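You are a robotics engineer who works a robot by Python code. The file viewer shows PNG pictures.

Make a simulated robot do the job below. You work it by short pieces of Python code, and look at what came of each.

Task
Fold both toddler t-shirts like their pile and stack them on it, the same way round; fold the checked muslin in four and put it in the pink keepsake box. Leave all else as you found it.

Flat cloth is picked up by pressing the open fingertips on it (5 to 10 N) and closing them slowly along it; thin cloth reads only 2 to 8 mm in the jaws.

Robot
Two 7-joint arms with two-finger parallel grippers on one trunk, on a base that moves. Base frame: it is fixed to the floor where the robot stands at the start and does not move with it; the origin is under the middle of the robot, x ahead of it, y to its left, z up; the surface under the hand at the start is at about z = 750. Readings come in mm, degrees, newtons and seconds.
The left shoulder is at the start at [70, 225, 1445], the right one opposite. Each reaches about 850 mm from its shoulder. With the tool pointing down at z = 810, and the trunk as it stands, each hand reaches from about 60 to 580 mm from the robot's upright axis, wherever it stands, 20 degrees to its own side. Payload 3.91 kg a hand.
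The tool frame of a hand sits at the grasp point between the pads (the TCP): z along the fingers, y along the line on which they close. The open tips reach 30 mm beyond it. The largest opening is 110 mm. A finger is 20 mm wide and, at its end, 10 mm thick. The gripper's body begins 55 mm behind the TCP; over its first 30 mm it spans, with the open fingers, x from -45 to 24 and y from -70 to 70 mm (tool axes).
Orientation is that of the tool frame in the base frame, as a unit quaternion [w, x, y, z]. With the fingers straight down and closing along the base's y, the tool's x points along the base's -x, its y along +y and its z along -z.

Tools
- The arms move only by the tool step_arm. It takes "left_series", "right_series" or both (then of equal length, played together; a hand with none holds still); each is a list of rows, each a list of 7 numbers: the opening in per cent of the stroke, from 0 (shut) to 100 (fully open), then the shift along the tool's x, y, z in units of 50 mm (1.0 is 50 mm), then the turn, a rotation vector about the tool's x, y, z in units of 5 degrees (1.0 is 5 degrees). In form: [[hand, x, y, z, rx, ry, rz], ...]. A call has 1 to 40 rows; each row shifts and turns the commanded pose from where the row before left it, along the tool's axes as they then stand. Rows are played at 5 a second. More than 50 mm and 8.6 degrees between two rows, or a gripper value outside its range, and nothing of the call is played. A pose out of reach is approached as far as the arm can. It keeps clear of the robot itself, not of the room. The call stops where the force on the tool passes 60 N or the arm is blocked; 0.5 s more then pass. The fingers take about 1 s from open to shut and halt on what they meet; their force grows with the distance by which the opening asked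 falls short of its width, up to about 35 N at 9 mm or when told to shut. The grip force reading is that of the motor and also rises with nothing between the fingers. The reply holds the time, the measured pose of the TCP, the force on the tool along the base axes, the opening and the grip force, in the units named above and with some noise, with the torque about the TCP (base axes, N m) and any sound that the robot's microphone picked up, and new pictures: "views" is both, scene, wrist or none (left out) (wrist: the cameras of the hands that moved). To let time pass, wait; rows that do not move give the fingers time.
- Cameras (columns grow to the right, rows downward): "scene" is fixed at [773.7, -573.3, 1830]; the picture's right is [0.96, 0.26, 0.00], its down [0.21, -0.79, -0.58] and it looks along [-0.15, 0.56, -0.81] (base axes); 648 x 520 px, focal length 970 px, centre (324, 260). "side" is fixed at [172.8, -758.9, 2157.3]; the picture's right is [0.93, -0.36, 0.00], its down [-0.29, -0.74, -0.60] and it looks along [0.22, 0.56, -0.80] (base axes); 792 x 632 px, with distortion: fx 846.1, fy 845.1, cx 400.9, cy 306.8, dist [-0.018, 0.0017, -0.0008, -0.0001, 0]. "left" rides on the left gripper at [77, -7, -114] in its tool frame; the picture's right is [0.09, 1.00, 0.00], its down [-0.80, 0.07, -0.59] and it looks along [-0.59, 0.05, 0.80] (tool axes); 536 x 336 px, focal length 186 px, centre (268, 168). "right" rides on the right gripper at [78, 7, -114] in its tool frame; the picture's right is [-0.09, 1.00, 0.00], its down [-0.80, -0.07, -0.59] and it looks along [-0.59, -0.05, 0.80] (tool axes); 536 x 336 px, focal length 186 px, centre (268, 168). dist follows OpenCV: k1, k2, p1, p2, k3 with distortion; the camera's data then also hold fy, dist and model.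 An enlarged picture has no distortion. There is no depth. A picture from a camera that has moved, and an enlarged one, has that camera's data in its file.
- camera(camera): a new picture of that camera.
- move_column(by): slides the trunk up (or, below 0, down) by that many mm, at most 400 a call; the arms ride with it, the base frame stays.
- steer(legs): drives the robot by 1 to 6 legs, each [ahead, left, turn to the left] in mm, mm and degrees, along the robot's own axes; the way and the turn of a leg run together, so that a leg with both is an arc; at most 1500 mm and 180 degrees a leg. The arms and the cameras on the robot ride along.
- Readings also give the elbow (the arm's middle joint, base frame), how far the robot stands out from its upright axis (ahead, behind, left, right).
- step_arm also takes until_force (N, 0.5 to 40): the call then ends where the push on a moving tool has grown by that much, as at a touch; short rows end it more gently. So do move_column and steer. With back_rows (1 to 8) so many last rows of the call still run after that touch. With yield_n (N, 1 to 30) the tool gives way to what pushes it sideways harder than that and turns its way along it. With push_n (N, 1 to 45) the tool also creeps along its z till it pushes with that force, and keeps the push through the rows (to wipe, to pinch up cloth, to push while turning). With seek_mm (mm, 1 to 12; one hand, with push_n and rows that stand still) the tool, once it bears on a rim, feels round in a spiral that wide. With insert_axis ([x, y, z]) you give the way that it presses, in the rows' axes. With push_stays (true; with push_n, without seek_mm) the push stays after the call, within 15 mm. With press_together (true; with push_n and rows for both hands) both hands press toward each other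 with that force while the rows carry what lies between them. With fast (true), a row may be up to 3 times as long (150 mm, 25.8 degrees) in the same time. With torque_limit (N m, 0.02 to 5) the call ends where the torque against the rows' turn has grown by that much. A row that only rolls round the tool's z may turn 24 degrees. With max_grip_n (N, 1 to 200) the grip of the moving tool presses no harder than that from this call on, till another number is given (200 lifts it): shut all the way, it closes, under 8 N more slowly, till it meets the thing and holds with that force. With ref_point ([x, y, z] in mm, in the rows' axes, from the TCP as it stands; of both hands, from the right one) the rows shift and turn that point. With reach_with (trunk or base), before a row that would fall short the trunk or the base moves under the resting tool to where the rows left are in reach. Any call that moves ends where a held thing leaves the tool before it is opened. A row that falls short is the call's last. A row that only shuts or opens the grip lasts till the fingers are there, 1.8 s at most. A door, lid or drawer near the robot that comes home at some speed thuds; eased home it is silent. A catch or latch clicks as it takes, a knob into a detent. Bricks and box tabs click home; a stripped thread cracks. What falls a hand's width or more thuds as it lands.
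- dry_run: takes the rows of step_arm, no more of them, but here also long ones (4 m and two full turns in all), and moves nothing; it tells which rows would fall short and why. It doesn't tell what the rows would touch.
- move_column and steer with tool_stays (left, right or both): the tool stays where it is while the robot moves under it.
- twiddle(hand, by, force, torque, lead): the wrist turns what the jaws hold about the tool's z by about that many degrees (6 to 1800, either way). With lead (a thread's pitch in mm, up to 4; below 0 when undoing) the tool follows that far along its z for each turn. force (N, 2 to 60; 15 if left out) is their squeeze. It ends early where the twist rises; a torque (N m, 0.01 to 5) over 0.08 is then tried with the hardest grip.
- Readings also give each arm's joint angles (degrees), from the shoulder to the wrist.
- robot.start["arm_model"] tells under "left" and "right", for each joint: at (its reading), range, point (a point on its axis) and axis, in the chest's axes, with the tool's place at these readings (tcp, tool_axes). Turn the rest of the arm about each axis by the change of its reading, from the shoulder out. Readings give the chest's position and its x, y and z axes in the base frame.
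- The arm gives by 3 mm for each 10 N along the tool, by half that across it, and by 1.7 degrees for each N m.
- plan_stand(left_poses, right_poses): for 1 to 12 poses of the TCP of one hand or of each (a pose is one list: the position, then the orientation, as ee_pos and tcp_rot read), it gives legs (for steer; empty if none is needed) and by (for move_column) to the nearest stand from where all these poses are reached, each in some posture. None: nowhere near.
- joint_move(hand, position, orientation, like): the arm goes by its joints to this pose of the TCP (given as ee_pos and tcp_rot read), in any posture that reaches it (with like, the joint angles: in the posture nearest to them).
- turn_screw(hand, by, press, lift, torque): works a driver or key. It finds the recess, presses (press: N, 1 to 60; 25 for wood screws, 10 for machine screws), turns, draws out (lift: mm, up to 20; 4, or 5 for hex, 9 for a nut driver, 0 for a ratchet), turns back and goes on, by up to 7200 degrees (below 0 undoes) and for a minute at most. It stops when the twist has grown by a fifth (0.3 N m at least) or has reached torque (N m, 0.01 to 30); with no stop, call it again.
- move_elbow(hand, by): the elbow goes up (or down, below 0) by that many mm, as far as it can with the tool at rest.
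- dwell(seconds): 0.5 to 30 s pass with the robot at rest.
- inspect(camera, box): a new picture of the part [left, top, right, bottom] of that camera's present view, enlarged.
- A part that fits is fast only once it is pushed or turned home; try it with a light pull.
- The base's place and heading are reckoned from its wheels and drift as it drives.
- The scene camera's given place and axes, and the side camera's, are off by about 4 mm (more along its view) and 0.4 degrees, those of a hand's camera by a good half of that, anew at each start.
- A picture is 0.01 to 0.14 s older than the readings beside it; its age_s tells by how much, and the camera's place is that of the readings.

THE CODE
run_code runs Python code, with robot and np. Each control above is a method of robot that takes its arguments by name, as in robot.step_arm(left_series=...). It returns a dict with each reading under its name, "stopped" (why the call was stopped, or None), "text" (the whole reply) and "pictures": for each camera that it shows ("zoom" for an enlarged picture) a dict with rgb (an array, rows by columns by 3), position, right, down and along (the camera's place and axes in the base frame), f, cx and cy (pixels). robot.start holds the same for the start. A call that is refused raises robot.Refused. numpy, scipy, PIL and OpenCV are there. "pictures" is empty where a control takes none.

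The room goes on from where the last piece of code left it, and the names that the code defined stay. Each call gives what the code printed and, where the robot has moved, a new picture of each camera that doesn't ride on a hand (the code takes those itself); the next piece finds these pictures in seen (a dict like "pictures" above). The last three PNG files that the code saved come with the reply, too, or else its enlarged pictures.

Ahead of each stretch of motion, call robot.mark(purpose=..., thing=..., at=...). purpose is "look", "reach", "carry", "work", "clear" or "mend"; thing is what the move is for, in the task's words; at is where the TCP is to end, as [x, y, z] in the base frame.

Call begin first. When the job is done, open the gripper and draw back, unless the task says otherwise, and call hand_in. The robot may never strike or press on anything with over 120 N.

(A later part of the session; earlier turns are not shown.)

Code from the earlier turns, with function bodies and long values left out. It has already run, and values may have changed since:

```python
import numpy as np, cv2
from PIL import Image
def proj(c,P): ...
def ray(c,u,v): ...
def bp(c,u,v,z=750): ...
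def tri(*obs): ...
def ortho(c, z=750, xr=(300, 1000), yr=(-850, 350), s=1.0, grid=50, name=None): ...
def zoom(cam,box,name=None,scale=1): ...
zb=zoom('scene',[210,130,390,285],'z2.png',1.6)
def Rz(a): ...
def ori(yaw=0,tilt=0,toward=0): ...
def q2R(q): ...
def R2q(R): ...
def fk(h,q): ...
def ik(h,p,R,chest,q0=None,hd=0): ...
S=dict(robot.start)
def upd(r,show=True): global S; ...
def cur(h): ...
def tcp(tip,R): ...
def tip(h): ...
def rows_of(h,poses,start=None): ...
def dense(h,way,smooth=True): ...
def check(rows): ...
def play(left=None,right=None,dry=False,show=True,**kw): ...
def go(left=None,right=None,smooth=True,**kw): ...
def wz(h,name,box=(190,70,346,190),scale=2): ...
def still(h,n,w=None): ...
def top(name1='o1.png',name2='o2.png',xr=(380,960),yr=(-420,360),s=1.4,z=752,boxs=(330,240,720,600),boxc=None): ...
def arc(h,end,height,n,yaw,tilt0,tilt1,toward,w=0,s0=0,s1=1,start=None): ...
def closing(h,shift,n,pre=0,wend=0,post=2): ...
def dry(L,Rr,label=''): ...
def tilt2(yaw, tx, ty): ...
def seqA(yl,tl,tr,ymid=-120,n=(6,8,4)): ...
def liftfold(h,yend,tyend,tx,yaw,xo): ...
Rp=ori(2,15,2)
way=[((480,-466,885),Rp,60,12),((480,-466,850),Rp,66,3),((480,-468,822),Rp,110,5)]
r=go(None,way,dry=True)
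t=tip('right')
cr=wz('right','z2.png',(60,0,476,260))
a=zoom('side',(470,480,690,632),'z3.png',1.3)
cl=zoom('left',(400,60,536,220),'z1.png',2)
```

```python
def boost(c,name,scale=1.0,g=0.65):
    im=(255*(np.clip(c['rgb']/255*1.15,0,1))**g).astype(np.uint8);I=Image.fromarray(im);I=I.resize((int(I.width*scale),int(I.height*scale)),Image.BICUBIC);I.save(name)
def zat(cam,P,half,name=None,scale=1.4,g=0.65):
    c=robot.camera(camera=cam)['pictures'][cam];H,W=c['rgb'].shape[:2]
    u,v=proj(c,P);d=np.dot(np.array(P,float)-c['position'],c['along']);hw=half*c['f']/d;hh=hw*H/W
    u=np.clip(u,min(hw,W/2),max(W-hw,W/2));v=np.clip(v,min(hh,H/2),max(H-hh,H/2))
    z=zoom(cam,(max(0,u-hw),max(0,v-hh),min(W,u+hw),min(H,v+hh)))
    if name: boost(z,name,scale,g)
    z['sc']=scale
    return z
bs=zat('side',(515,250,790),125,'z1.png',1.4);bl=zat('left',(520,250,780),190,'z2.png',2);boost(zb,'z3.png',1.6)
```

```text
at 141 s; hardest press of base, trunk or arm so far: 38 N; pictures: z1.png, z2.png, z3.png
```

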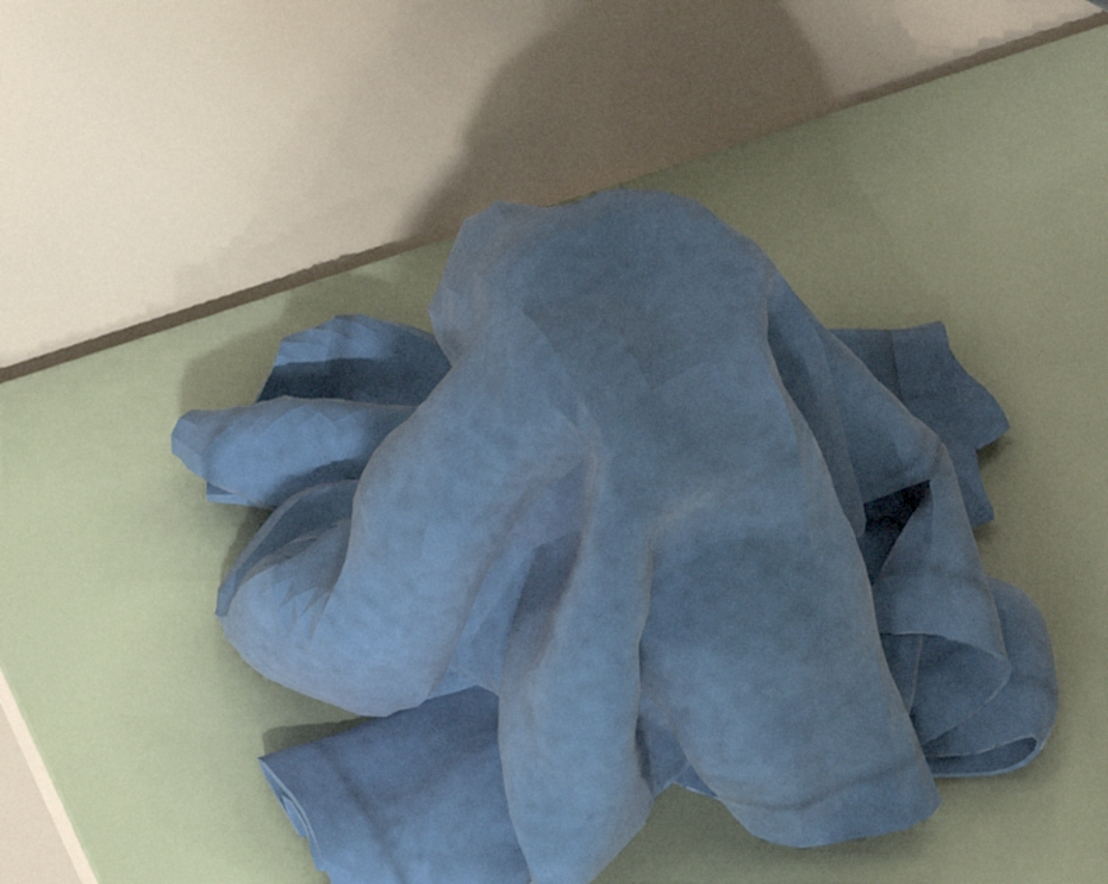

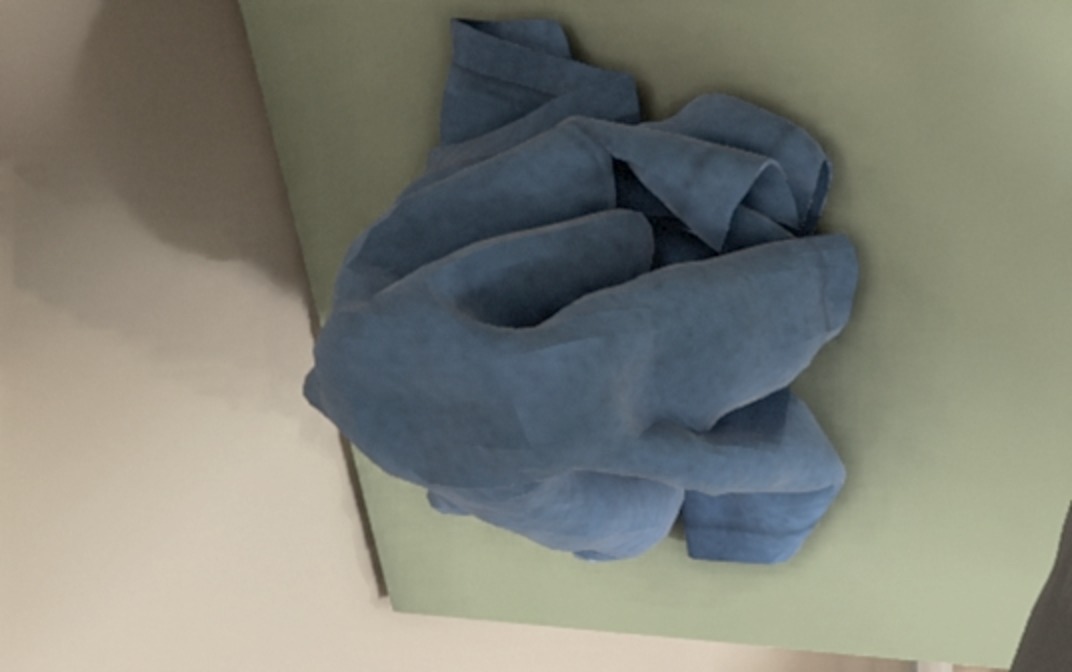

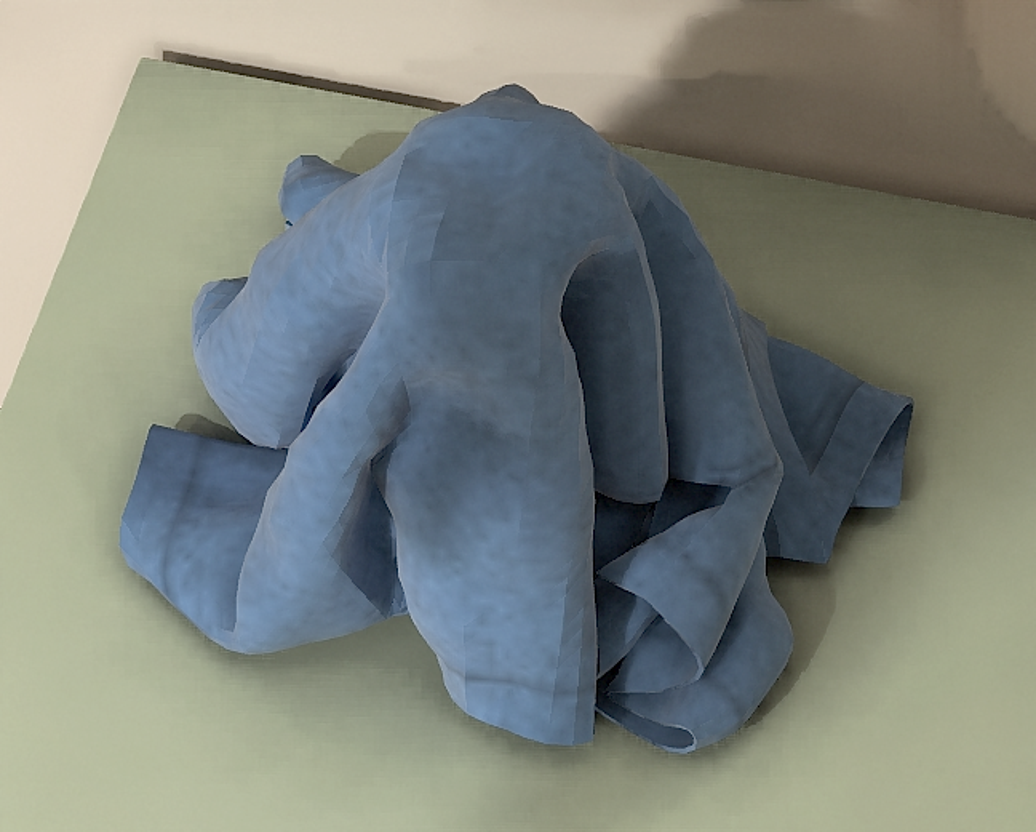

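```python
def T(*obs): 
    P,e=tri(*[(c,u/c.get('sc',1),v/c.get('sc',1)) for c,u,v in obs]);return P.round(),round(float(np.abs(e).max()),1)
zb['sc']=1.6
print('A corner',T((bs,261,758),(bl,690,557),(zb,152,425)))
print('A bend',T((bl,790,562),(zb,122,535)))
print('C corner',T((bs,1008,425),(bl,452,18),(zb,912,397)))
print('D tip',T((bl,720,250),(zb,603,576)))
print('D loop',T((bs,1038,742),(bl,830,165),(zb,695,742)))
print('apex',T((bs,495,203),(bl,305,388),(zb,515,85)))
def elb_worst(h,poses,chest=None):
    chest=np.array(S['chest position'] if chest is None else chest,float);sg=1 if h=='left' else -1
    sh=chest+[67,225*sg,0];worst=[];th=np.linspace(0,2*np.pi,72)
    for p,R,w in poses:
        wr=p-190*R[:,2];d=wr-sh;D=np.linalg.norm(d);d/=D;l1,l2=301,352
        a_=min((D*D+l1*l1-l2*l2)/(2*D),l1);r_=np.sqrt(l1*l1-a_*a_)
        e1=np.cross(d,[0,0,1.]);e1/=np.linalg.norm(e1);e2=np.cross(d,e1)
        E=sh+a_*d+r_*(np.outer(np.cos(th),e1)+np.outer(np.sin(th),e2))
        if h=='left': cl_=(336+0.033*E[:,0]-E[:,1]).min()-62
        else:
            def dist(Q): return np.hypot(np.maximum(443-Q[:,0],0),np.maximum(Q[:,1]+658,0))
            cl_=min(dist(E).min()-62,min(dist(E+(wr-E)*k).min() for k in (0.3,0.6))-45)
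        worst.append(round(cl_))
    return worst
RA=ori(-88,10,0)
way=[((570,-10,880),ori(-150,10,0),40,9),((500,120,860),ori(-110,10,0),40,7),((440,195,835),RA,40,5)]
print(elb_worst('left',dense('left',way)));r=go(way,None,dry=True)
a2=zat('scene',(440,195,765),50,'z1.png',1.6);a3=zat('side',(440,195,765),60,'z2.png',1.3);a4=zat('scene',(575,185,780),60,'z3.png',1.6)
```

```text
A corner (array([428., 214., 759.]), 10.7)
A bend (array([427., 183., 748.]), 4.6)
C corner (array([619., 250., 779.]), 54.8)
D tip (array([556., 188., 771.]), 5.3)
D loop (array([591., 149., 768.]), 5.0)
apex (array([511., 279., 845.]), 11.3)
[44, 46, 48, 51, 54, 57, 61, 66, 66, 57, 45, 34, 23, 13, 5, -3, -9, -14, -19, -23, -26]
{'left_series': (np.float64(21.3), np.float64(5.7), 21)}
every row is in reach
at 141 s; hardest press of base, trunk or arm so far: 38 N; pictures: scene, side, z1.png, z2.png, z3.png
```

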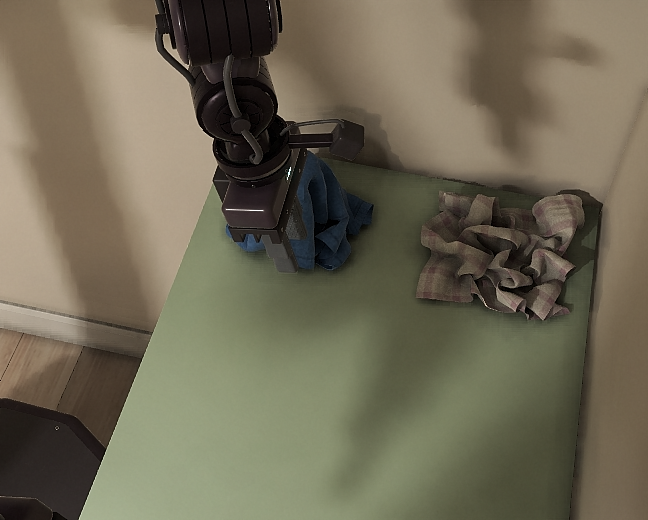

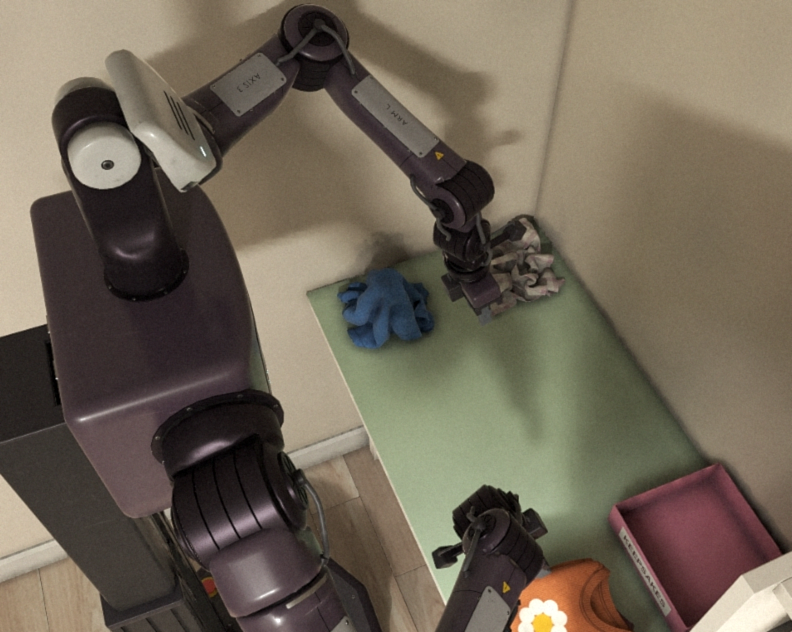

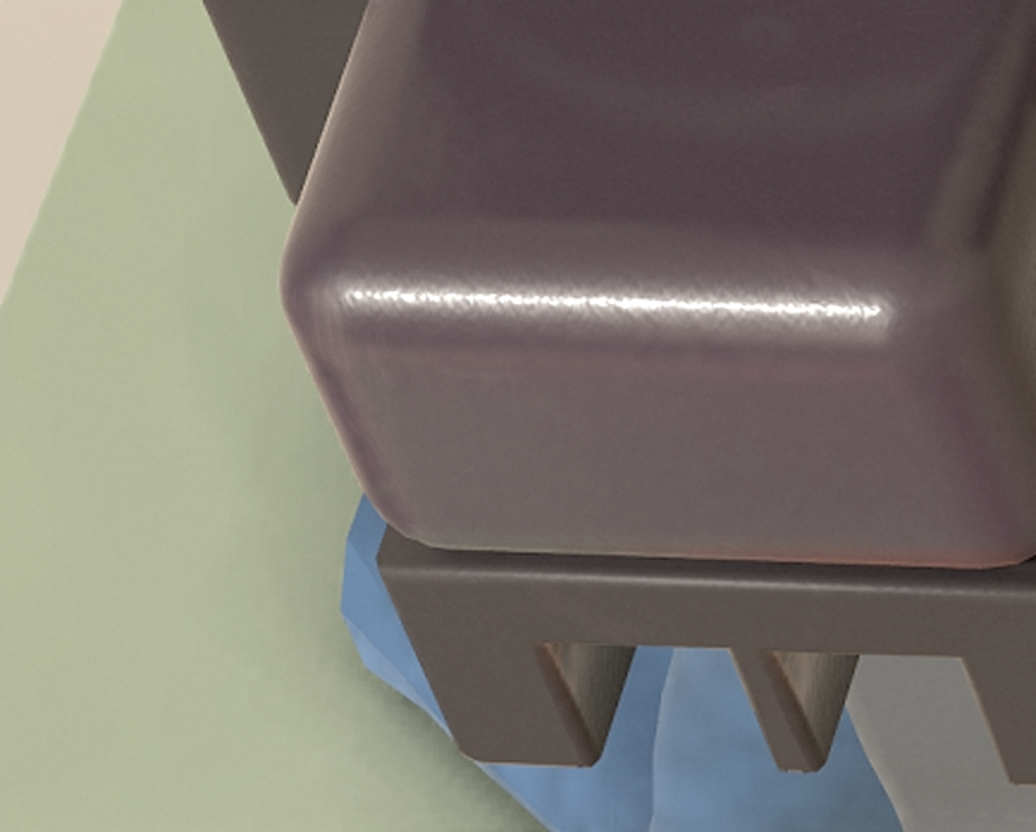

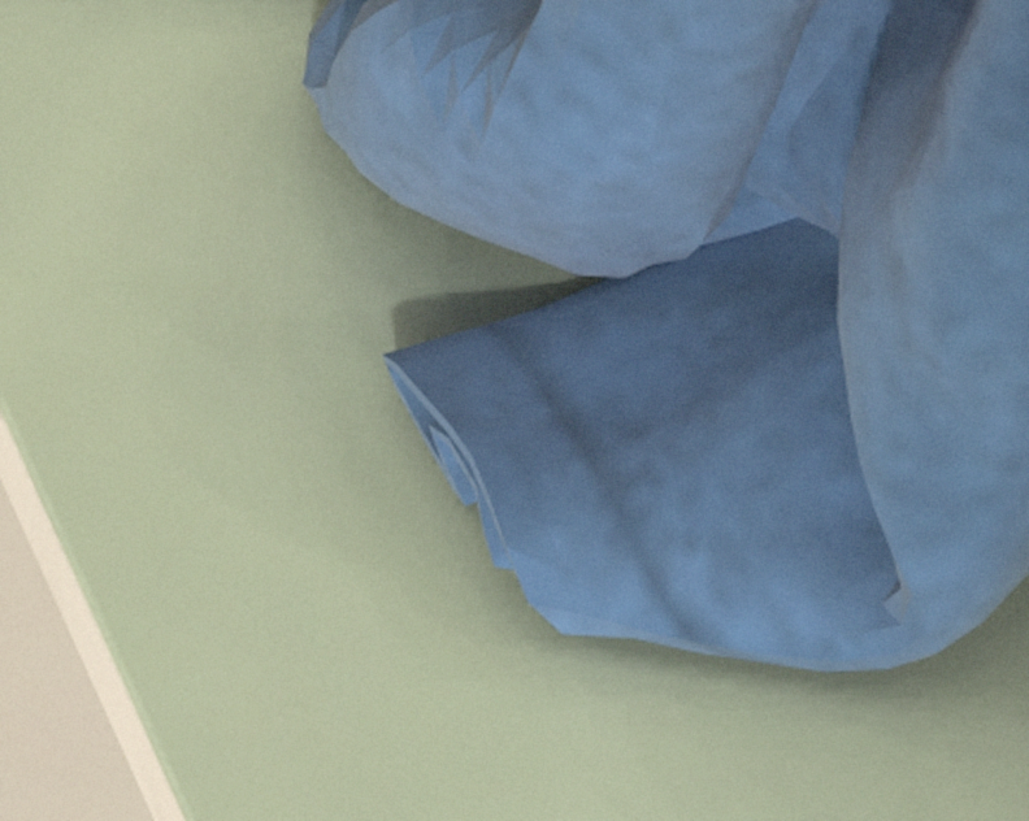

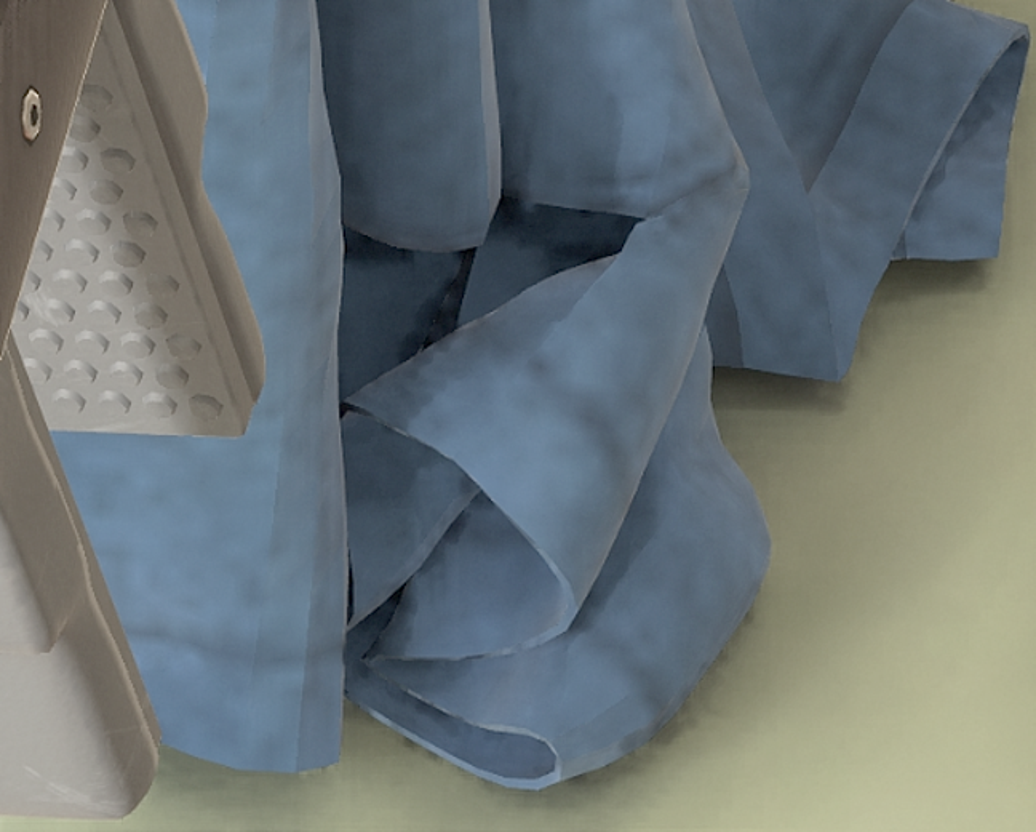

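```python
RA=ori(-88,24,92)
way=[((560,-5,890),ori(-148,10,40),42,9),((490,110,862),ori(-110,20,85),42,7),((436,196,815),RA,42,6)]
print(elb_worst('left',dense('left',way+[((436,200,753),RA,42,3)])));r=go(way,None,dry=True)
if 'every row' in r['text'] and min(elb_worst('left',dense('left',way)))>5:
    robot.mark(purpose='reach',thing='blue t-shirt',at=[436,185,842])
    go(way,None)
    cl=zoom('left',(110,20,426,220));boost(cl,'z1.png',2);cl['sc']=2
```

```text
[45, 48, 51, 54, 58, 62, 66, 71, 73, 70, 63, 58, 52, 47, 43, 39, 35, 31, 27, 25, 22, 24, 31, 43, 57]
{'left_series': (np.float64(18.7), np.float64(5.6), 22)}
every row is in reach
t 145.7 stopped: None
  left [435.1 185.1 842.2] z [-0.01  0.41 -0.91] x [-0.02  0.91  0.41] F [2.4, 1.0, -0.3] w 42.0 g 0.2 elb [341.0, 231.0, 1316.0] q [59, 44, -119, 79, -53, -31, 43]
  right [ 506.5 -399.1  986.7] z [ 0.43  0.01 -0.9 ] x [-0.9  -0.03 -0.43] F [-0.8, -0.9, 0.6] w 59.7 g 0.0 elb [209.9, -651.0, 1268.0] q [15, 55, -48, 113, -42, -52, 99]
  base [82.8, -184.9, 0.1] chest [84.2, -188.0, 1441.7]
   ["left joints allow a turn about the tool's z of: [230.0, -320.0]", 'hardest press of base, trunk or arm so far: 38 N', 'stops so far: 1']
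at 146 s; hardest press of base, trunk or arm so far: 38 N; pictures: scene, side, z1.png
```

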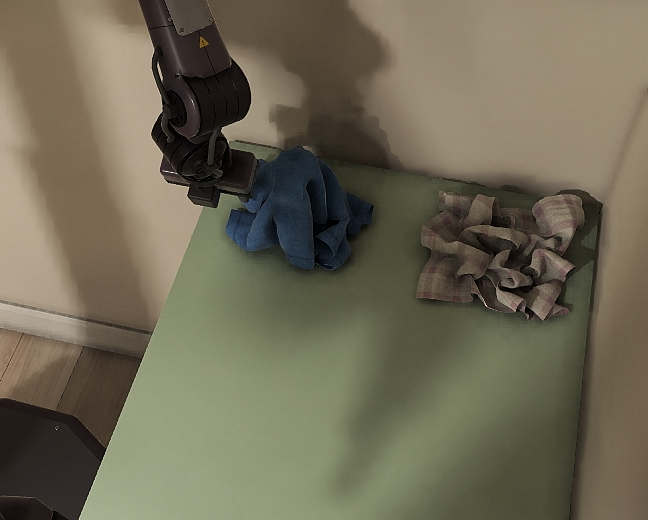

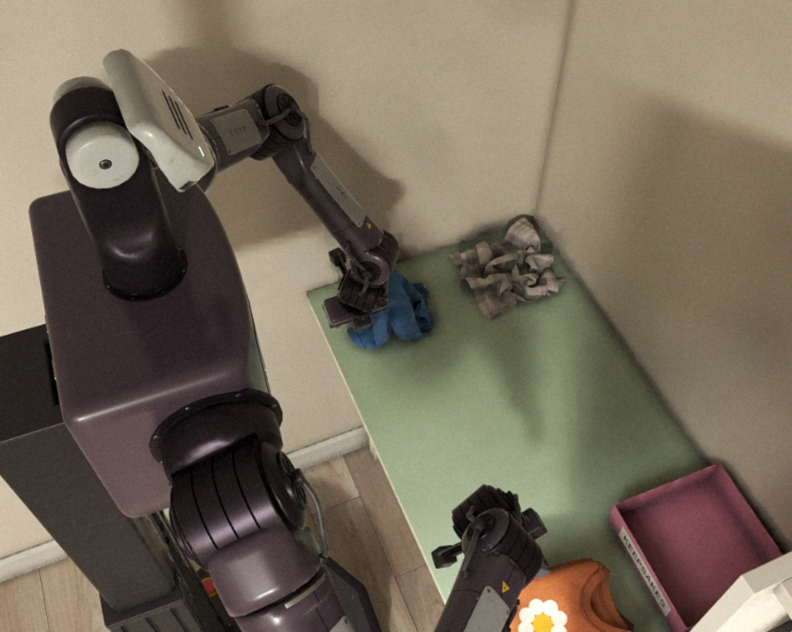

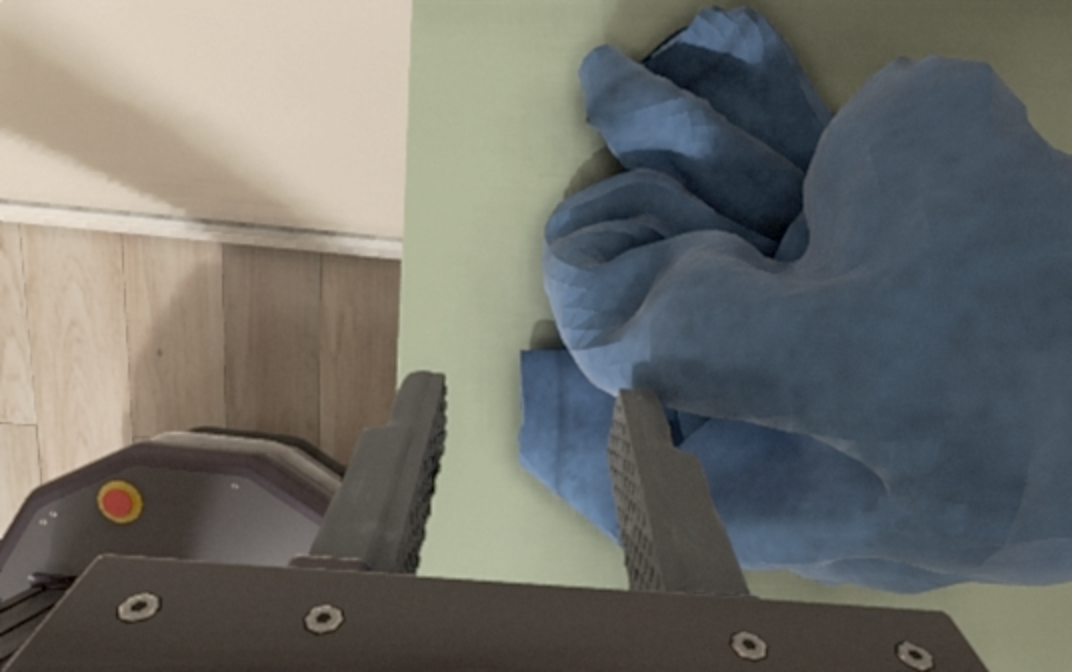

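```python
A,e=T((cl,521,351),(a3,385,355));print(A,e,T((cl,520,465),(a3,560,632)))
go([((A[0]+11,A[1]-15,790),RA,36,2),((A[0]+11,A[1]-13,759),RA,36,3)],None,show=False)
play(closing('left',(11,0,0),8,pre=5),None,push_n=7)
print(tip('left'))
cl=zoom('left',(150,50,386,200));boost(cl,'z1.png',2)
```

```text
[429. 212. 762.] 1.7 (array([434., 172., 755.]), 13.2)
t 151.2 stopped: None
  left [452.5 190.4 783.4] z [-0.02  0.41 -0.91] x [-0.04  0.91  0.41] F [-0.7, 1.5, 7.0] w 4.1 g 3.7 elb [346.0, 188.0, 1273.0] q [52, 34, -118, 59, -46, -25, 37]
  right [ 506.2 -400.   987.1] z [ 0.43  0.01 -0.9 ] x [-0.9  -0.03 -0.43] F [-0.8, -0.8, 0.7] w 59.7 g 0.1 elb [210.0, -651.0, 1268.0] q [15, 55, -48, 113, -42, -52, 99]
  base [82.7, -184.9, 0.1] chest [83.1, -189.1, 1441.8]
   ["left joints allow a turn about the tool's z of: [230.0, -320.0]", 'hardest press of base, trunk or arm so far: 38 N', 'stops so far: 1']
[451.86 202.71 756.05]
at 151 s; hardest press of base, trunk or arm so far: 38 N; pictures: scene, side, z1.png
```

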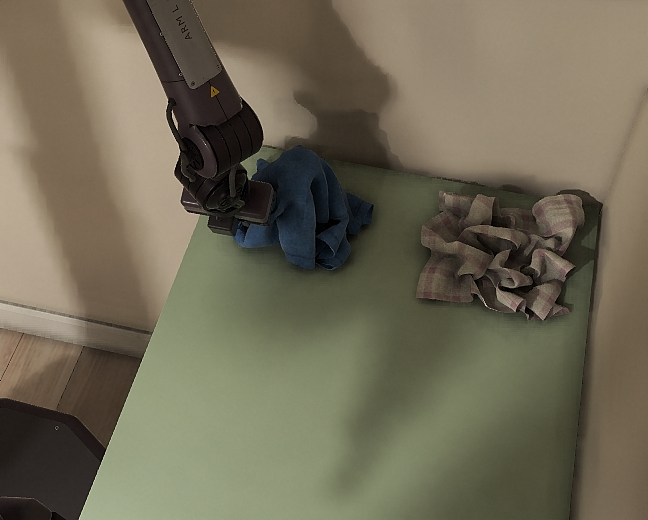

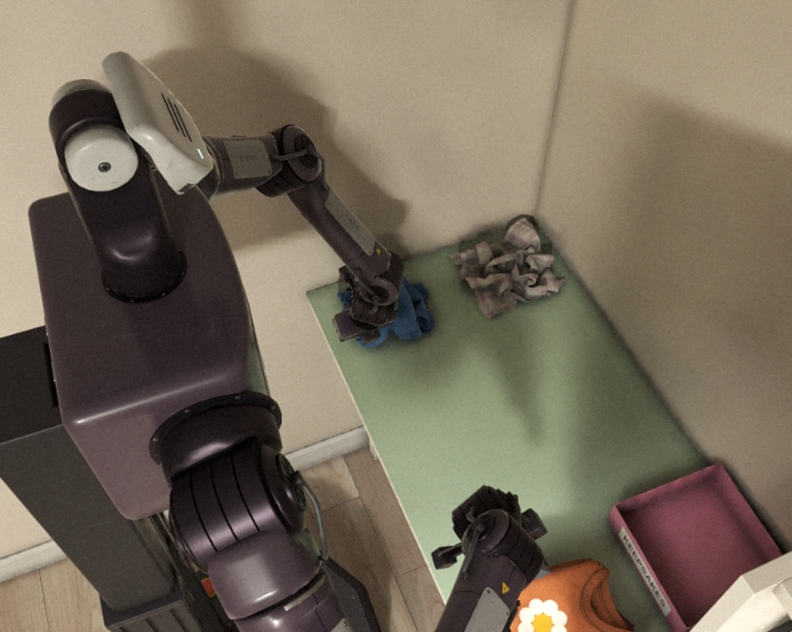

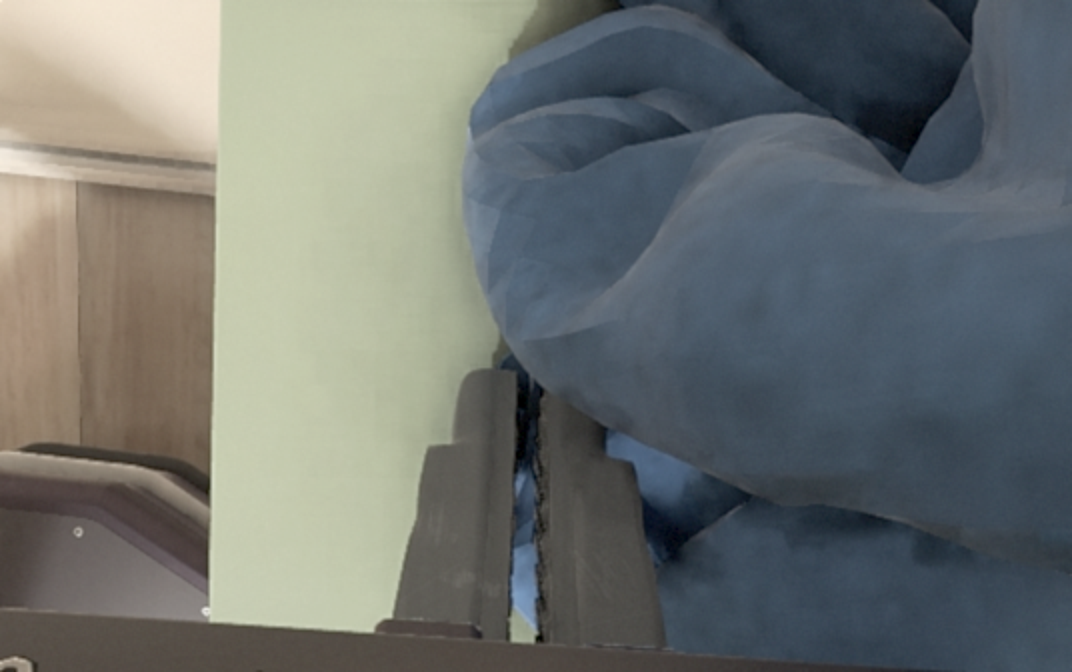

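```python
way=[((462,160,800),RA,0,4),((510,40,920),ori(-88,20,60),0,7),((580,-70,1080),ori(-88,28,10),0,7),((620,-110,1240),ori(-88,42,0),0,6)]
w=elb_worst('left',dense('left',way));print(w);r=go(way,None,dry=True)
if 'every row' in r['text'] and min(w)>5:
    robot.mark(purpose='work',thing='blue t-shirt',at=[600,-110,1262])
    P=dense('left',way);play(P,None)
    s1=zat('side',(620,-110,1000),300,'z1.png',1.3);s2=zat('scene',(620,-110,950),300,'z2.png',1.5);s3=zoom('left',(0,0,536,336));boost(s3,'z3.png',2)
```

```text
[60, 56, 54, 52, 47, 44, 42, 41, 41, 41, 43, 41, 41, 41, 42, 45, 48, 50, 51, 51, 52, 53, 55, 57]
{'left_series': (np.float64(28.5), np.float64(3.1), 24)}
every row is in reach
t 157.1 stopped: None
  left [ 595.3 -109.1 1261.8] z [ 0.67 -0.01 -0.74] x [-0.02  1.   -0.03] F [2.0, 0.1, 0.0] w 2.6 g 34.7 elb [397.0, 166.0, 1553.0] q [116, 29, -110, 120, -71, -27, 91]
  right [ 506.5 -400.2  987. ] z [ 0.43  0.01 -0.9 ] x [-0.9  -0.03 -0.43] F [-0.6, -1.7, 1.5] w 59.7 g 0.0 elb [210.0, -652.0, 1269.0] q [15, 55, -48, 113, -42, -52, 99]
  base [82.8, -184.9, 0.1] chest [84.5, -189.4, 1441.6]
   ["left joints allow a turn about the tool's z of: [280.0, -80.0]", 'hardest press of base, trunk or arm so far: 38 N', 'stops so far: 1']
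at 161 s; hardest press of base, trunk or arm so far: 38 N; pictures: scene, side, z1.png, z2.png, z3.png
```

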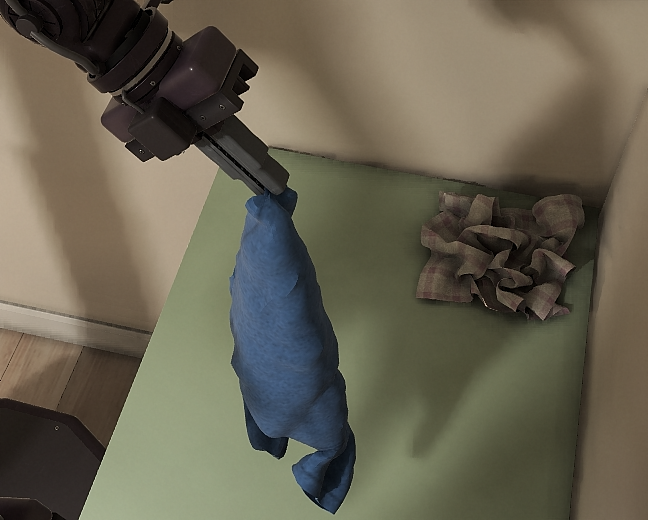

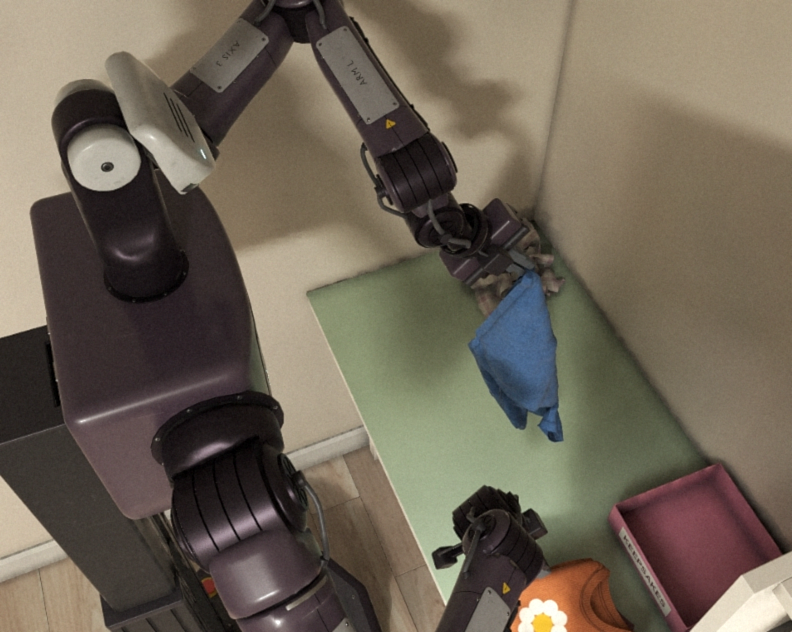

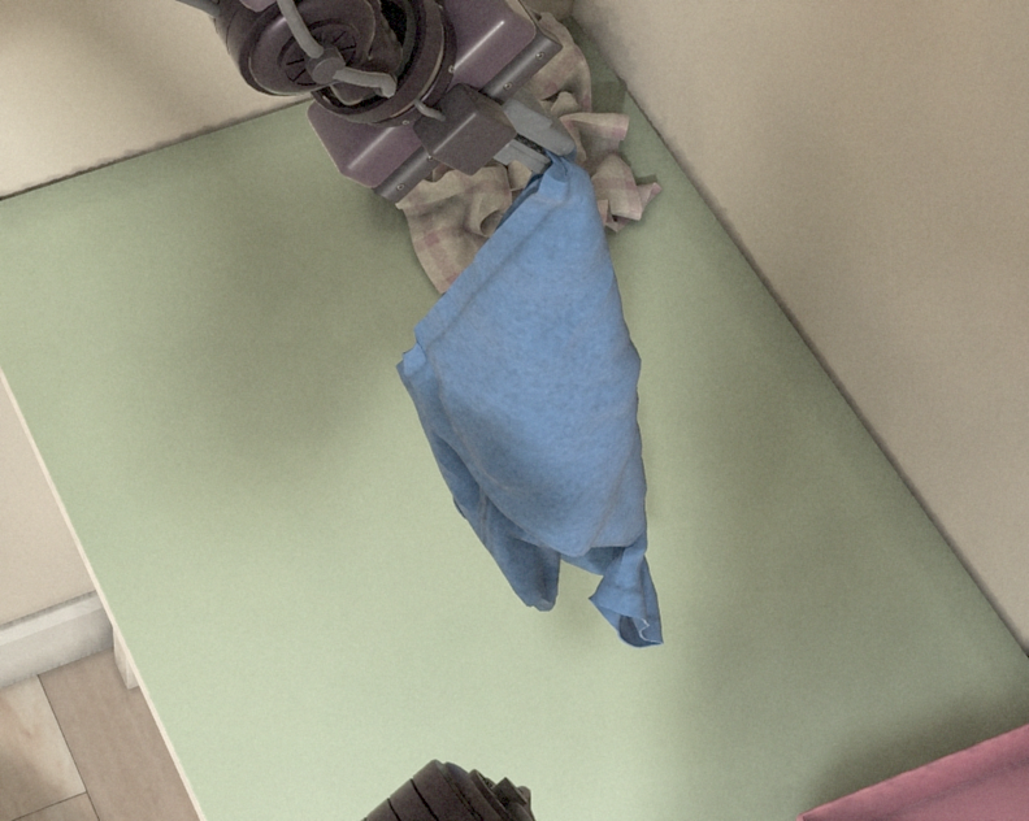

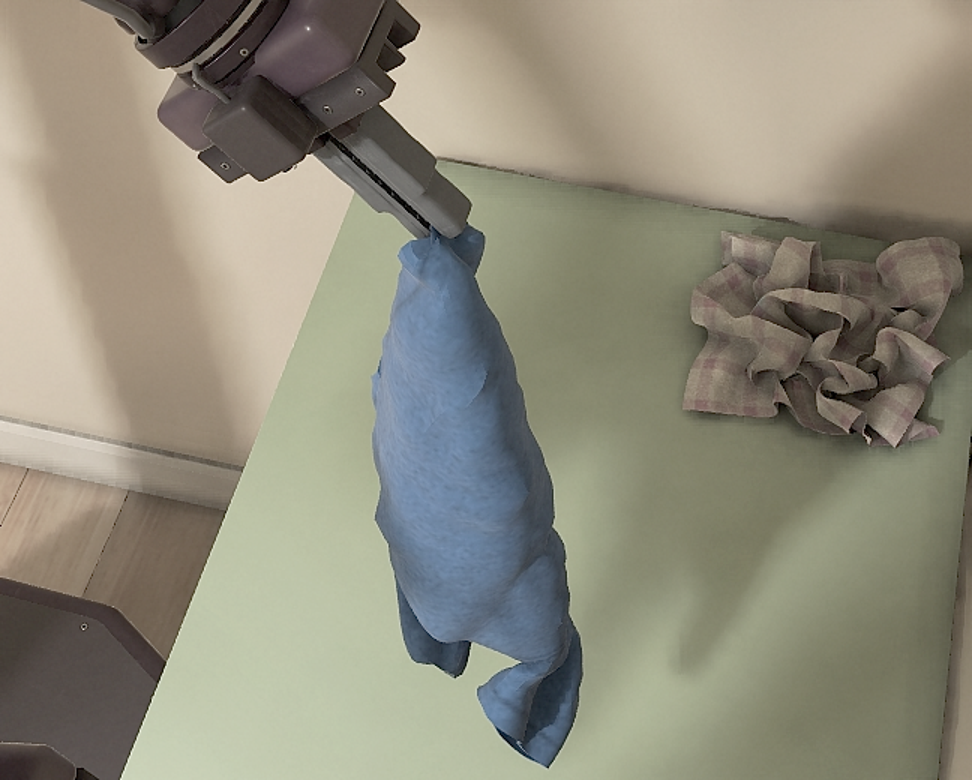

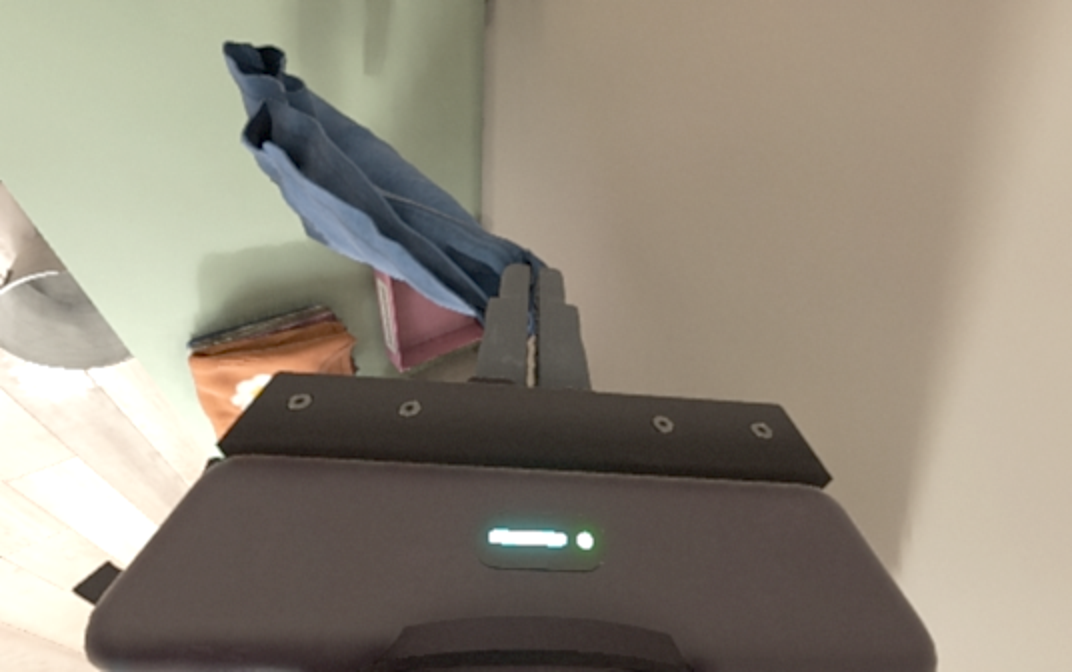

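```python
s3=zoom('left',(85,5,295,175));boost(s3,'z3.png',2);s3['sc']=2
s1=zoom('side',(440,260,600,450));boost(s1,'z1.png',1.4);s1['sc']=1.4
s4=zoom('right',(336,120,536,336));boost(s4,'z2.png',2);s4['sc']=2
print(proj(s4,tip('left')-[0,0,300])*2)
```

```text
[916.94 126.08]
at 161 s; hardest press of base, trunk or arm so far: 38 N; pictures: z3.png, z1.png, z2.png
```

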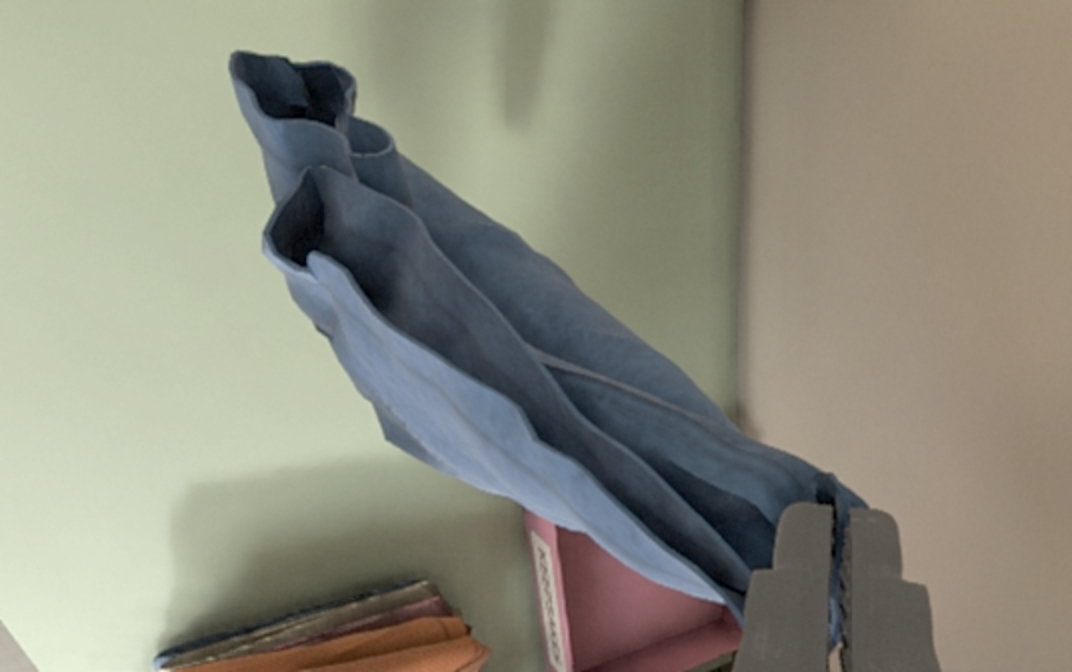

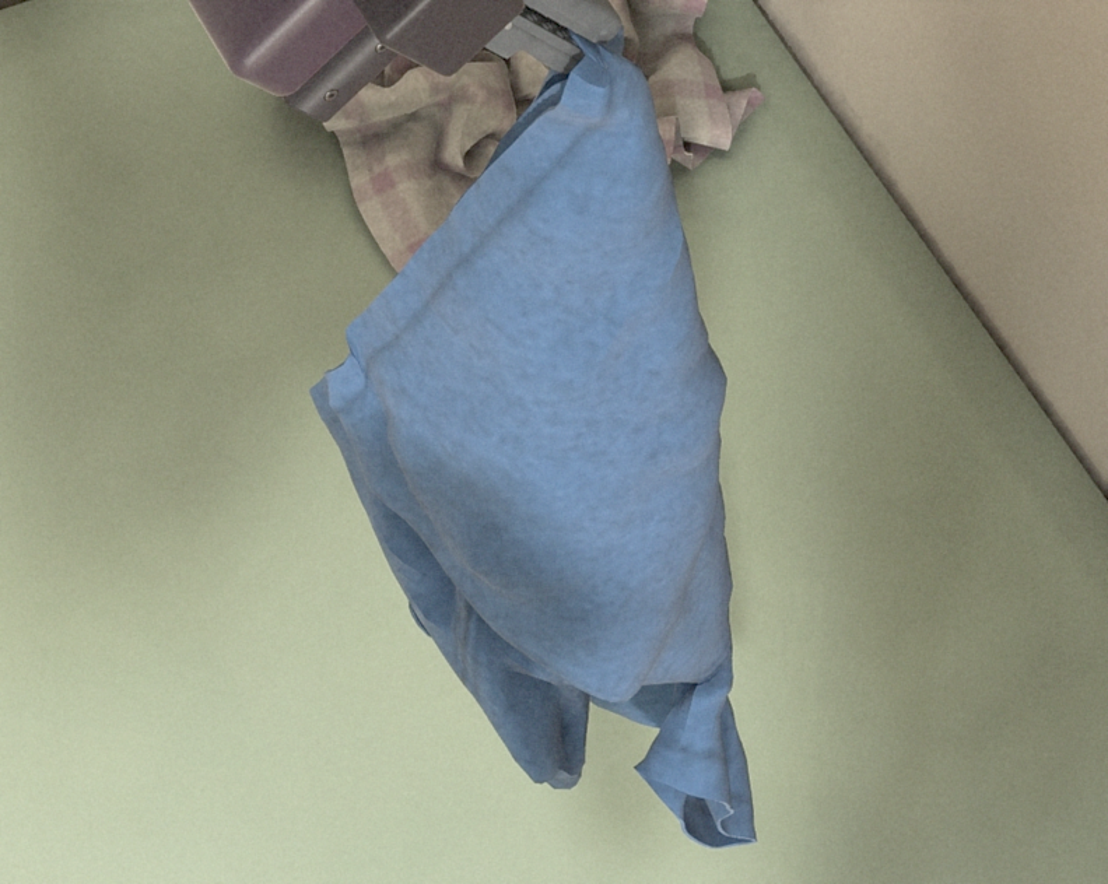

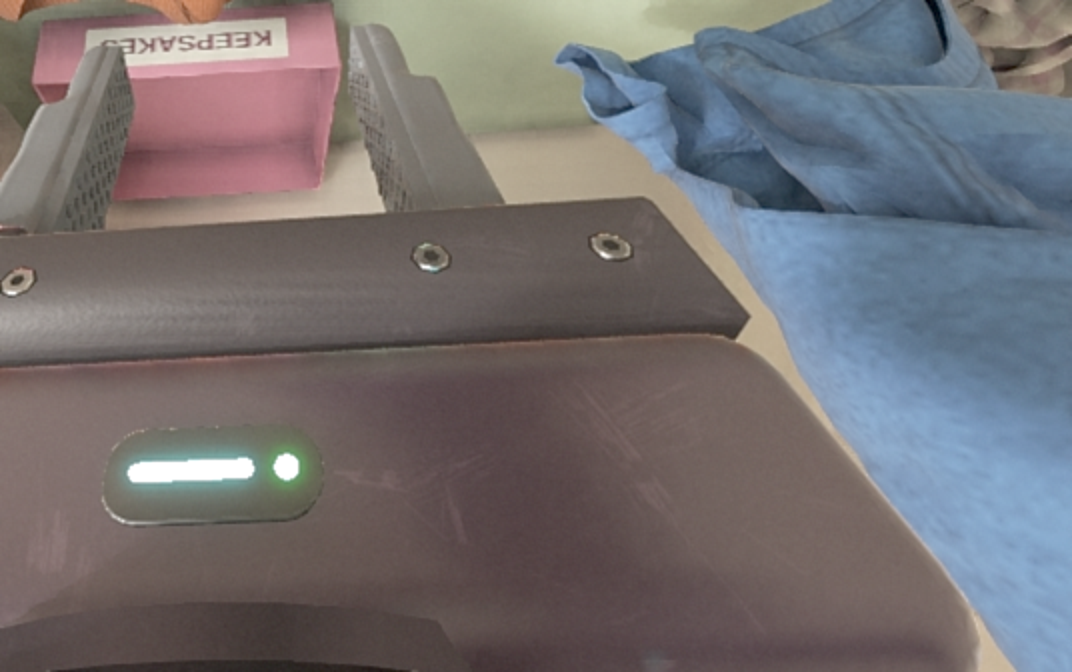

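```python
t=tip('left');print(t)
for n,(p,q) in {'kink':((347,328),(315,255)),'l1 end':((328,373),(265,245)),'l2 end':((311,390),(232,60)),'l2b':((311,390),(265,245))}.items():
    P,e=T((s1,*p),(s3,*q));print(n,P,e,np.linalg.norm(P-t).round())
s2['sc']=1.5
print('sleeve',T((s1,755,840),(s2,548,766),(s4,556,62)))
print('other low',T((s1,560,787),(s2,455,676),(s4,700,35)))
s5=zoom('left',(105,10,185,85));boost(s5,'z3.png',2,0.5);s5['sc']=2
s6=zoom('side',(465,320,505,375));boost(s6,'z1.png',1.3);s6['sc']=1.3
s7=zoom('right',(420,60,536,200));boost(s7,'z2.png',2);s7['sc']=2
```

```text
[ 615.46 -109.37 1239.58]
kink [ 558.  -83. 1081.] 0.1 171.0
l1 end [ 551.  -85. 1060.] 1.5 192.0
l2 end [567. -46. 990.] 0.7 262.0
l2b [ 549.  -85. 1053.] 6.1 200.0
sleeve (array([ 687., -206.,  846.]), 2.8)
other low (array([ 617., -178.,  883.]), 3.0)
at 161 s; hardest press of base, trunk or arm so far: 38 N; pictures: z3.png, z1.png, z2.png
```

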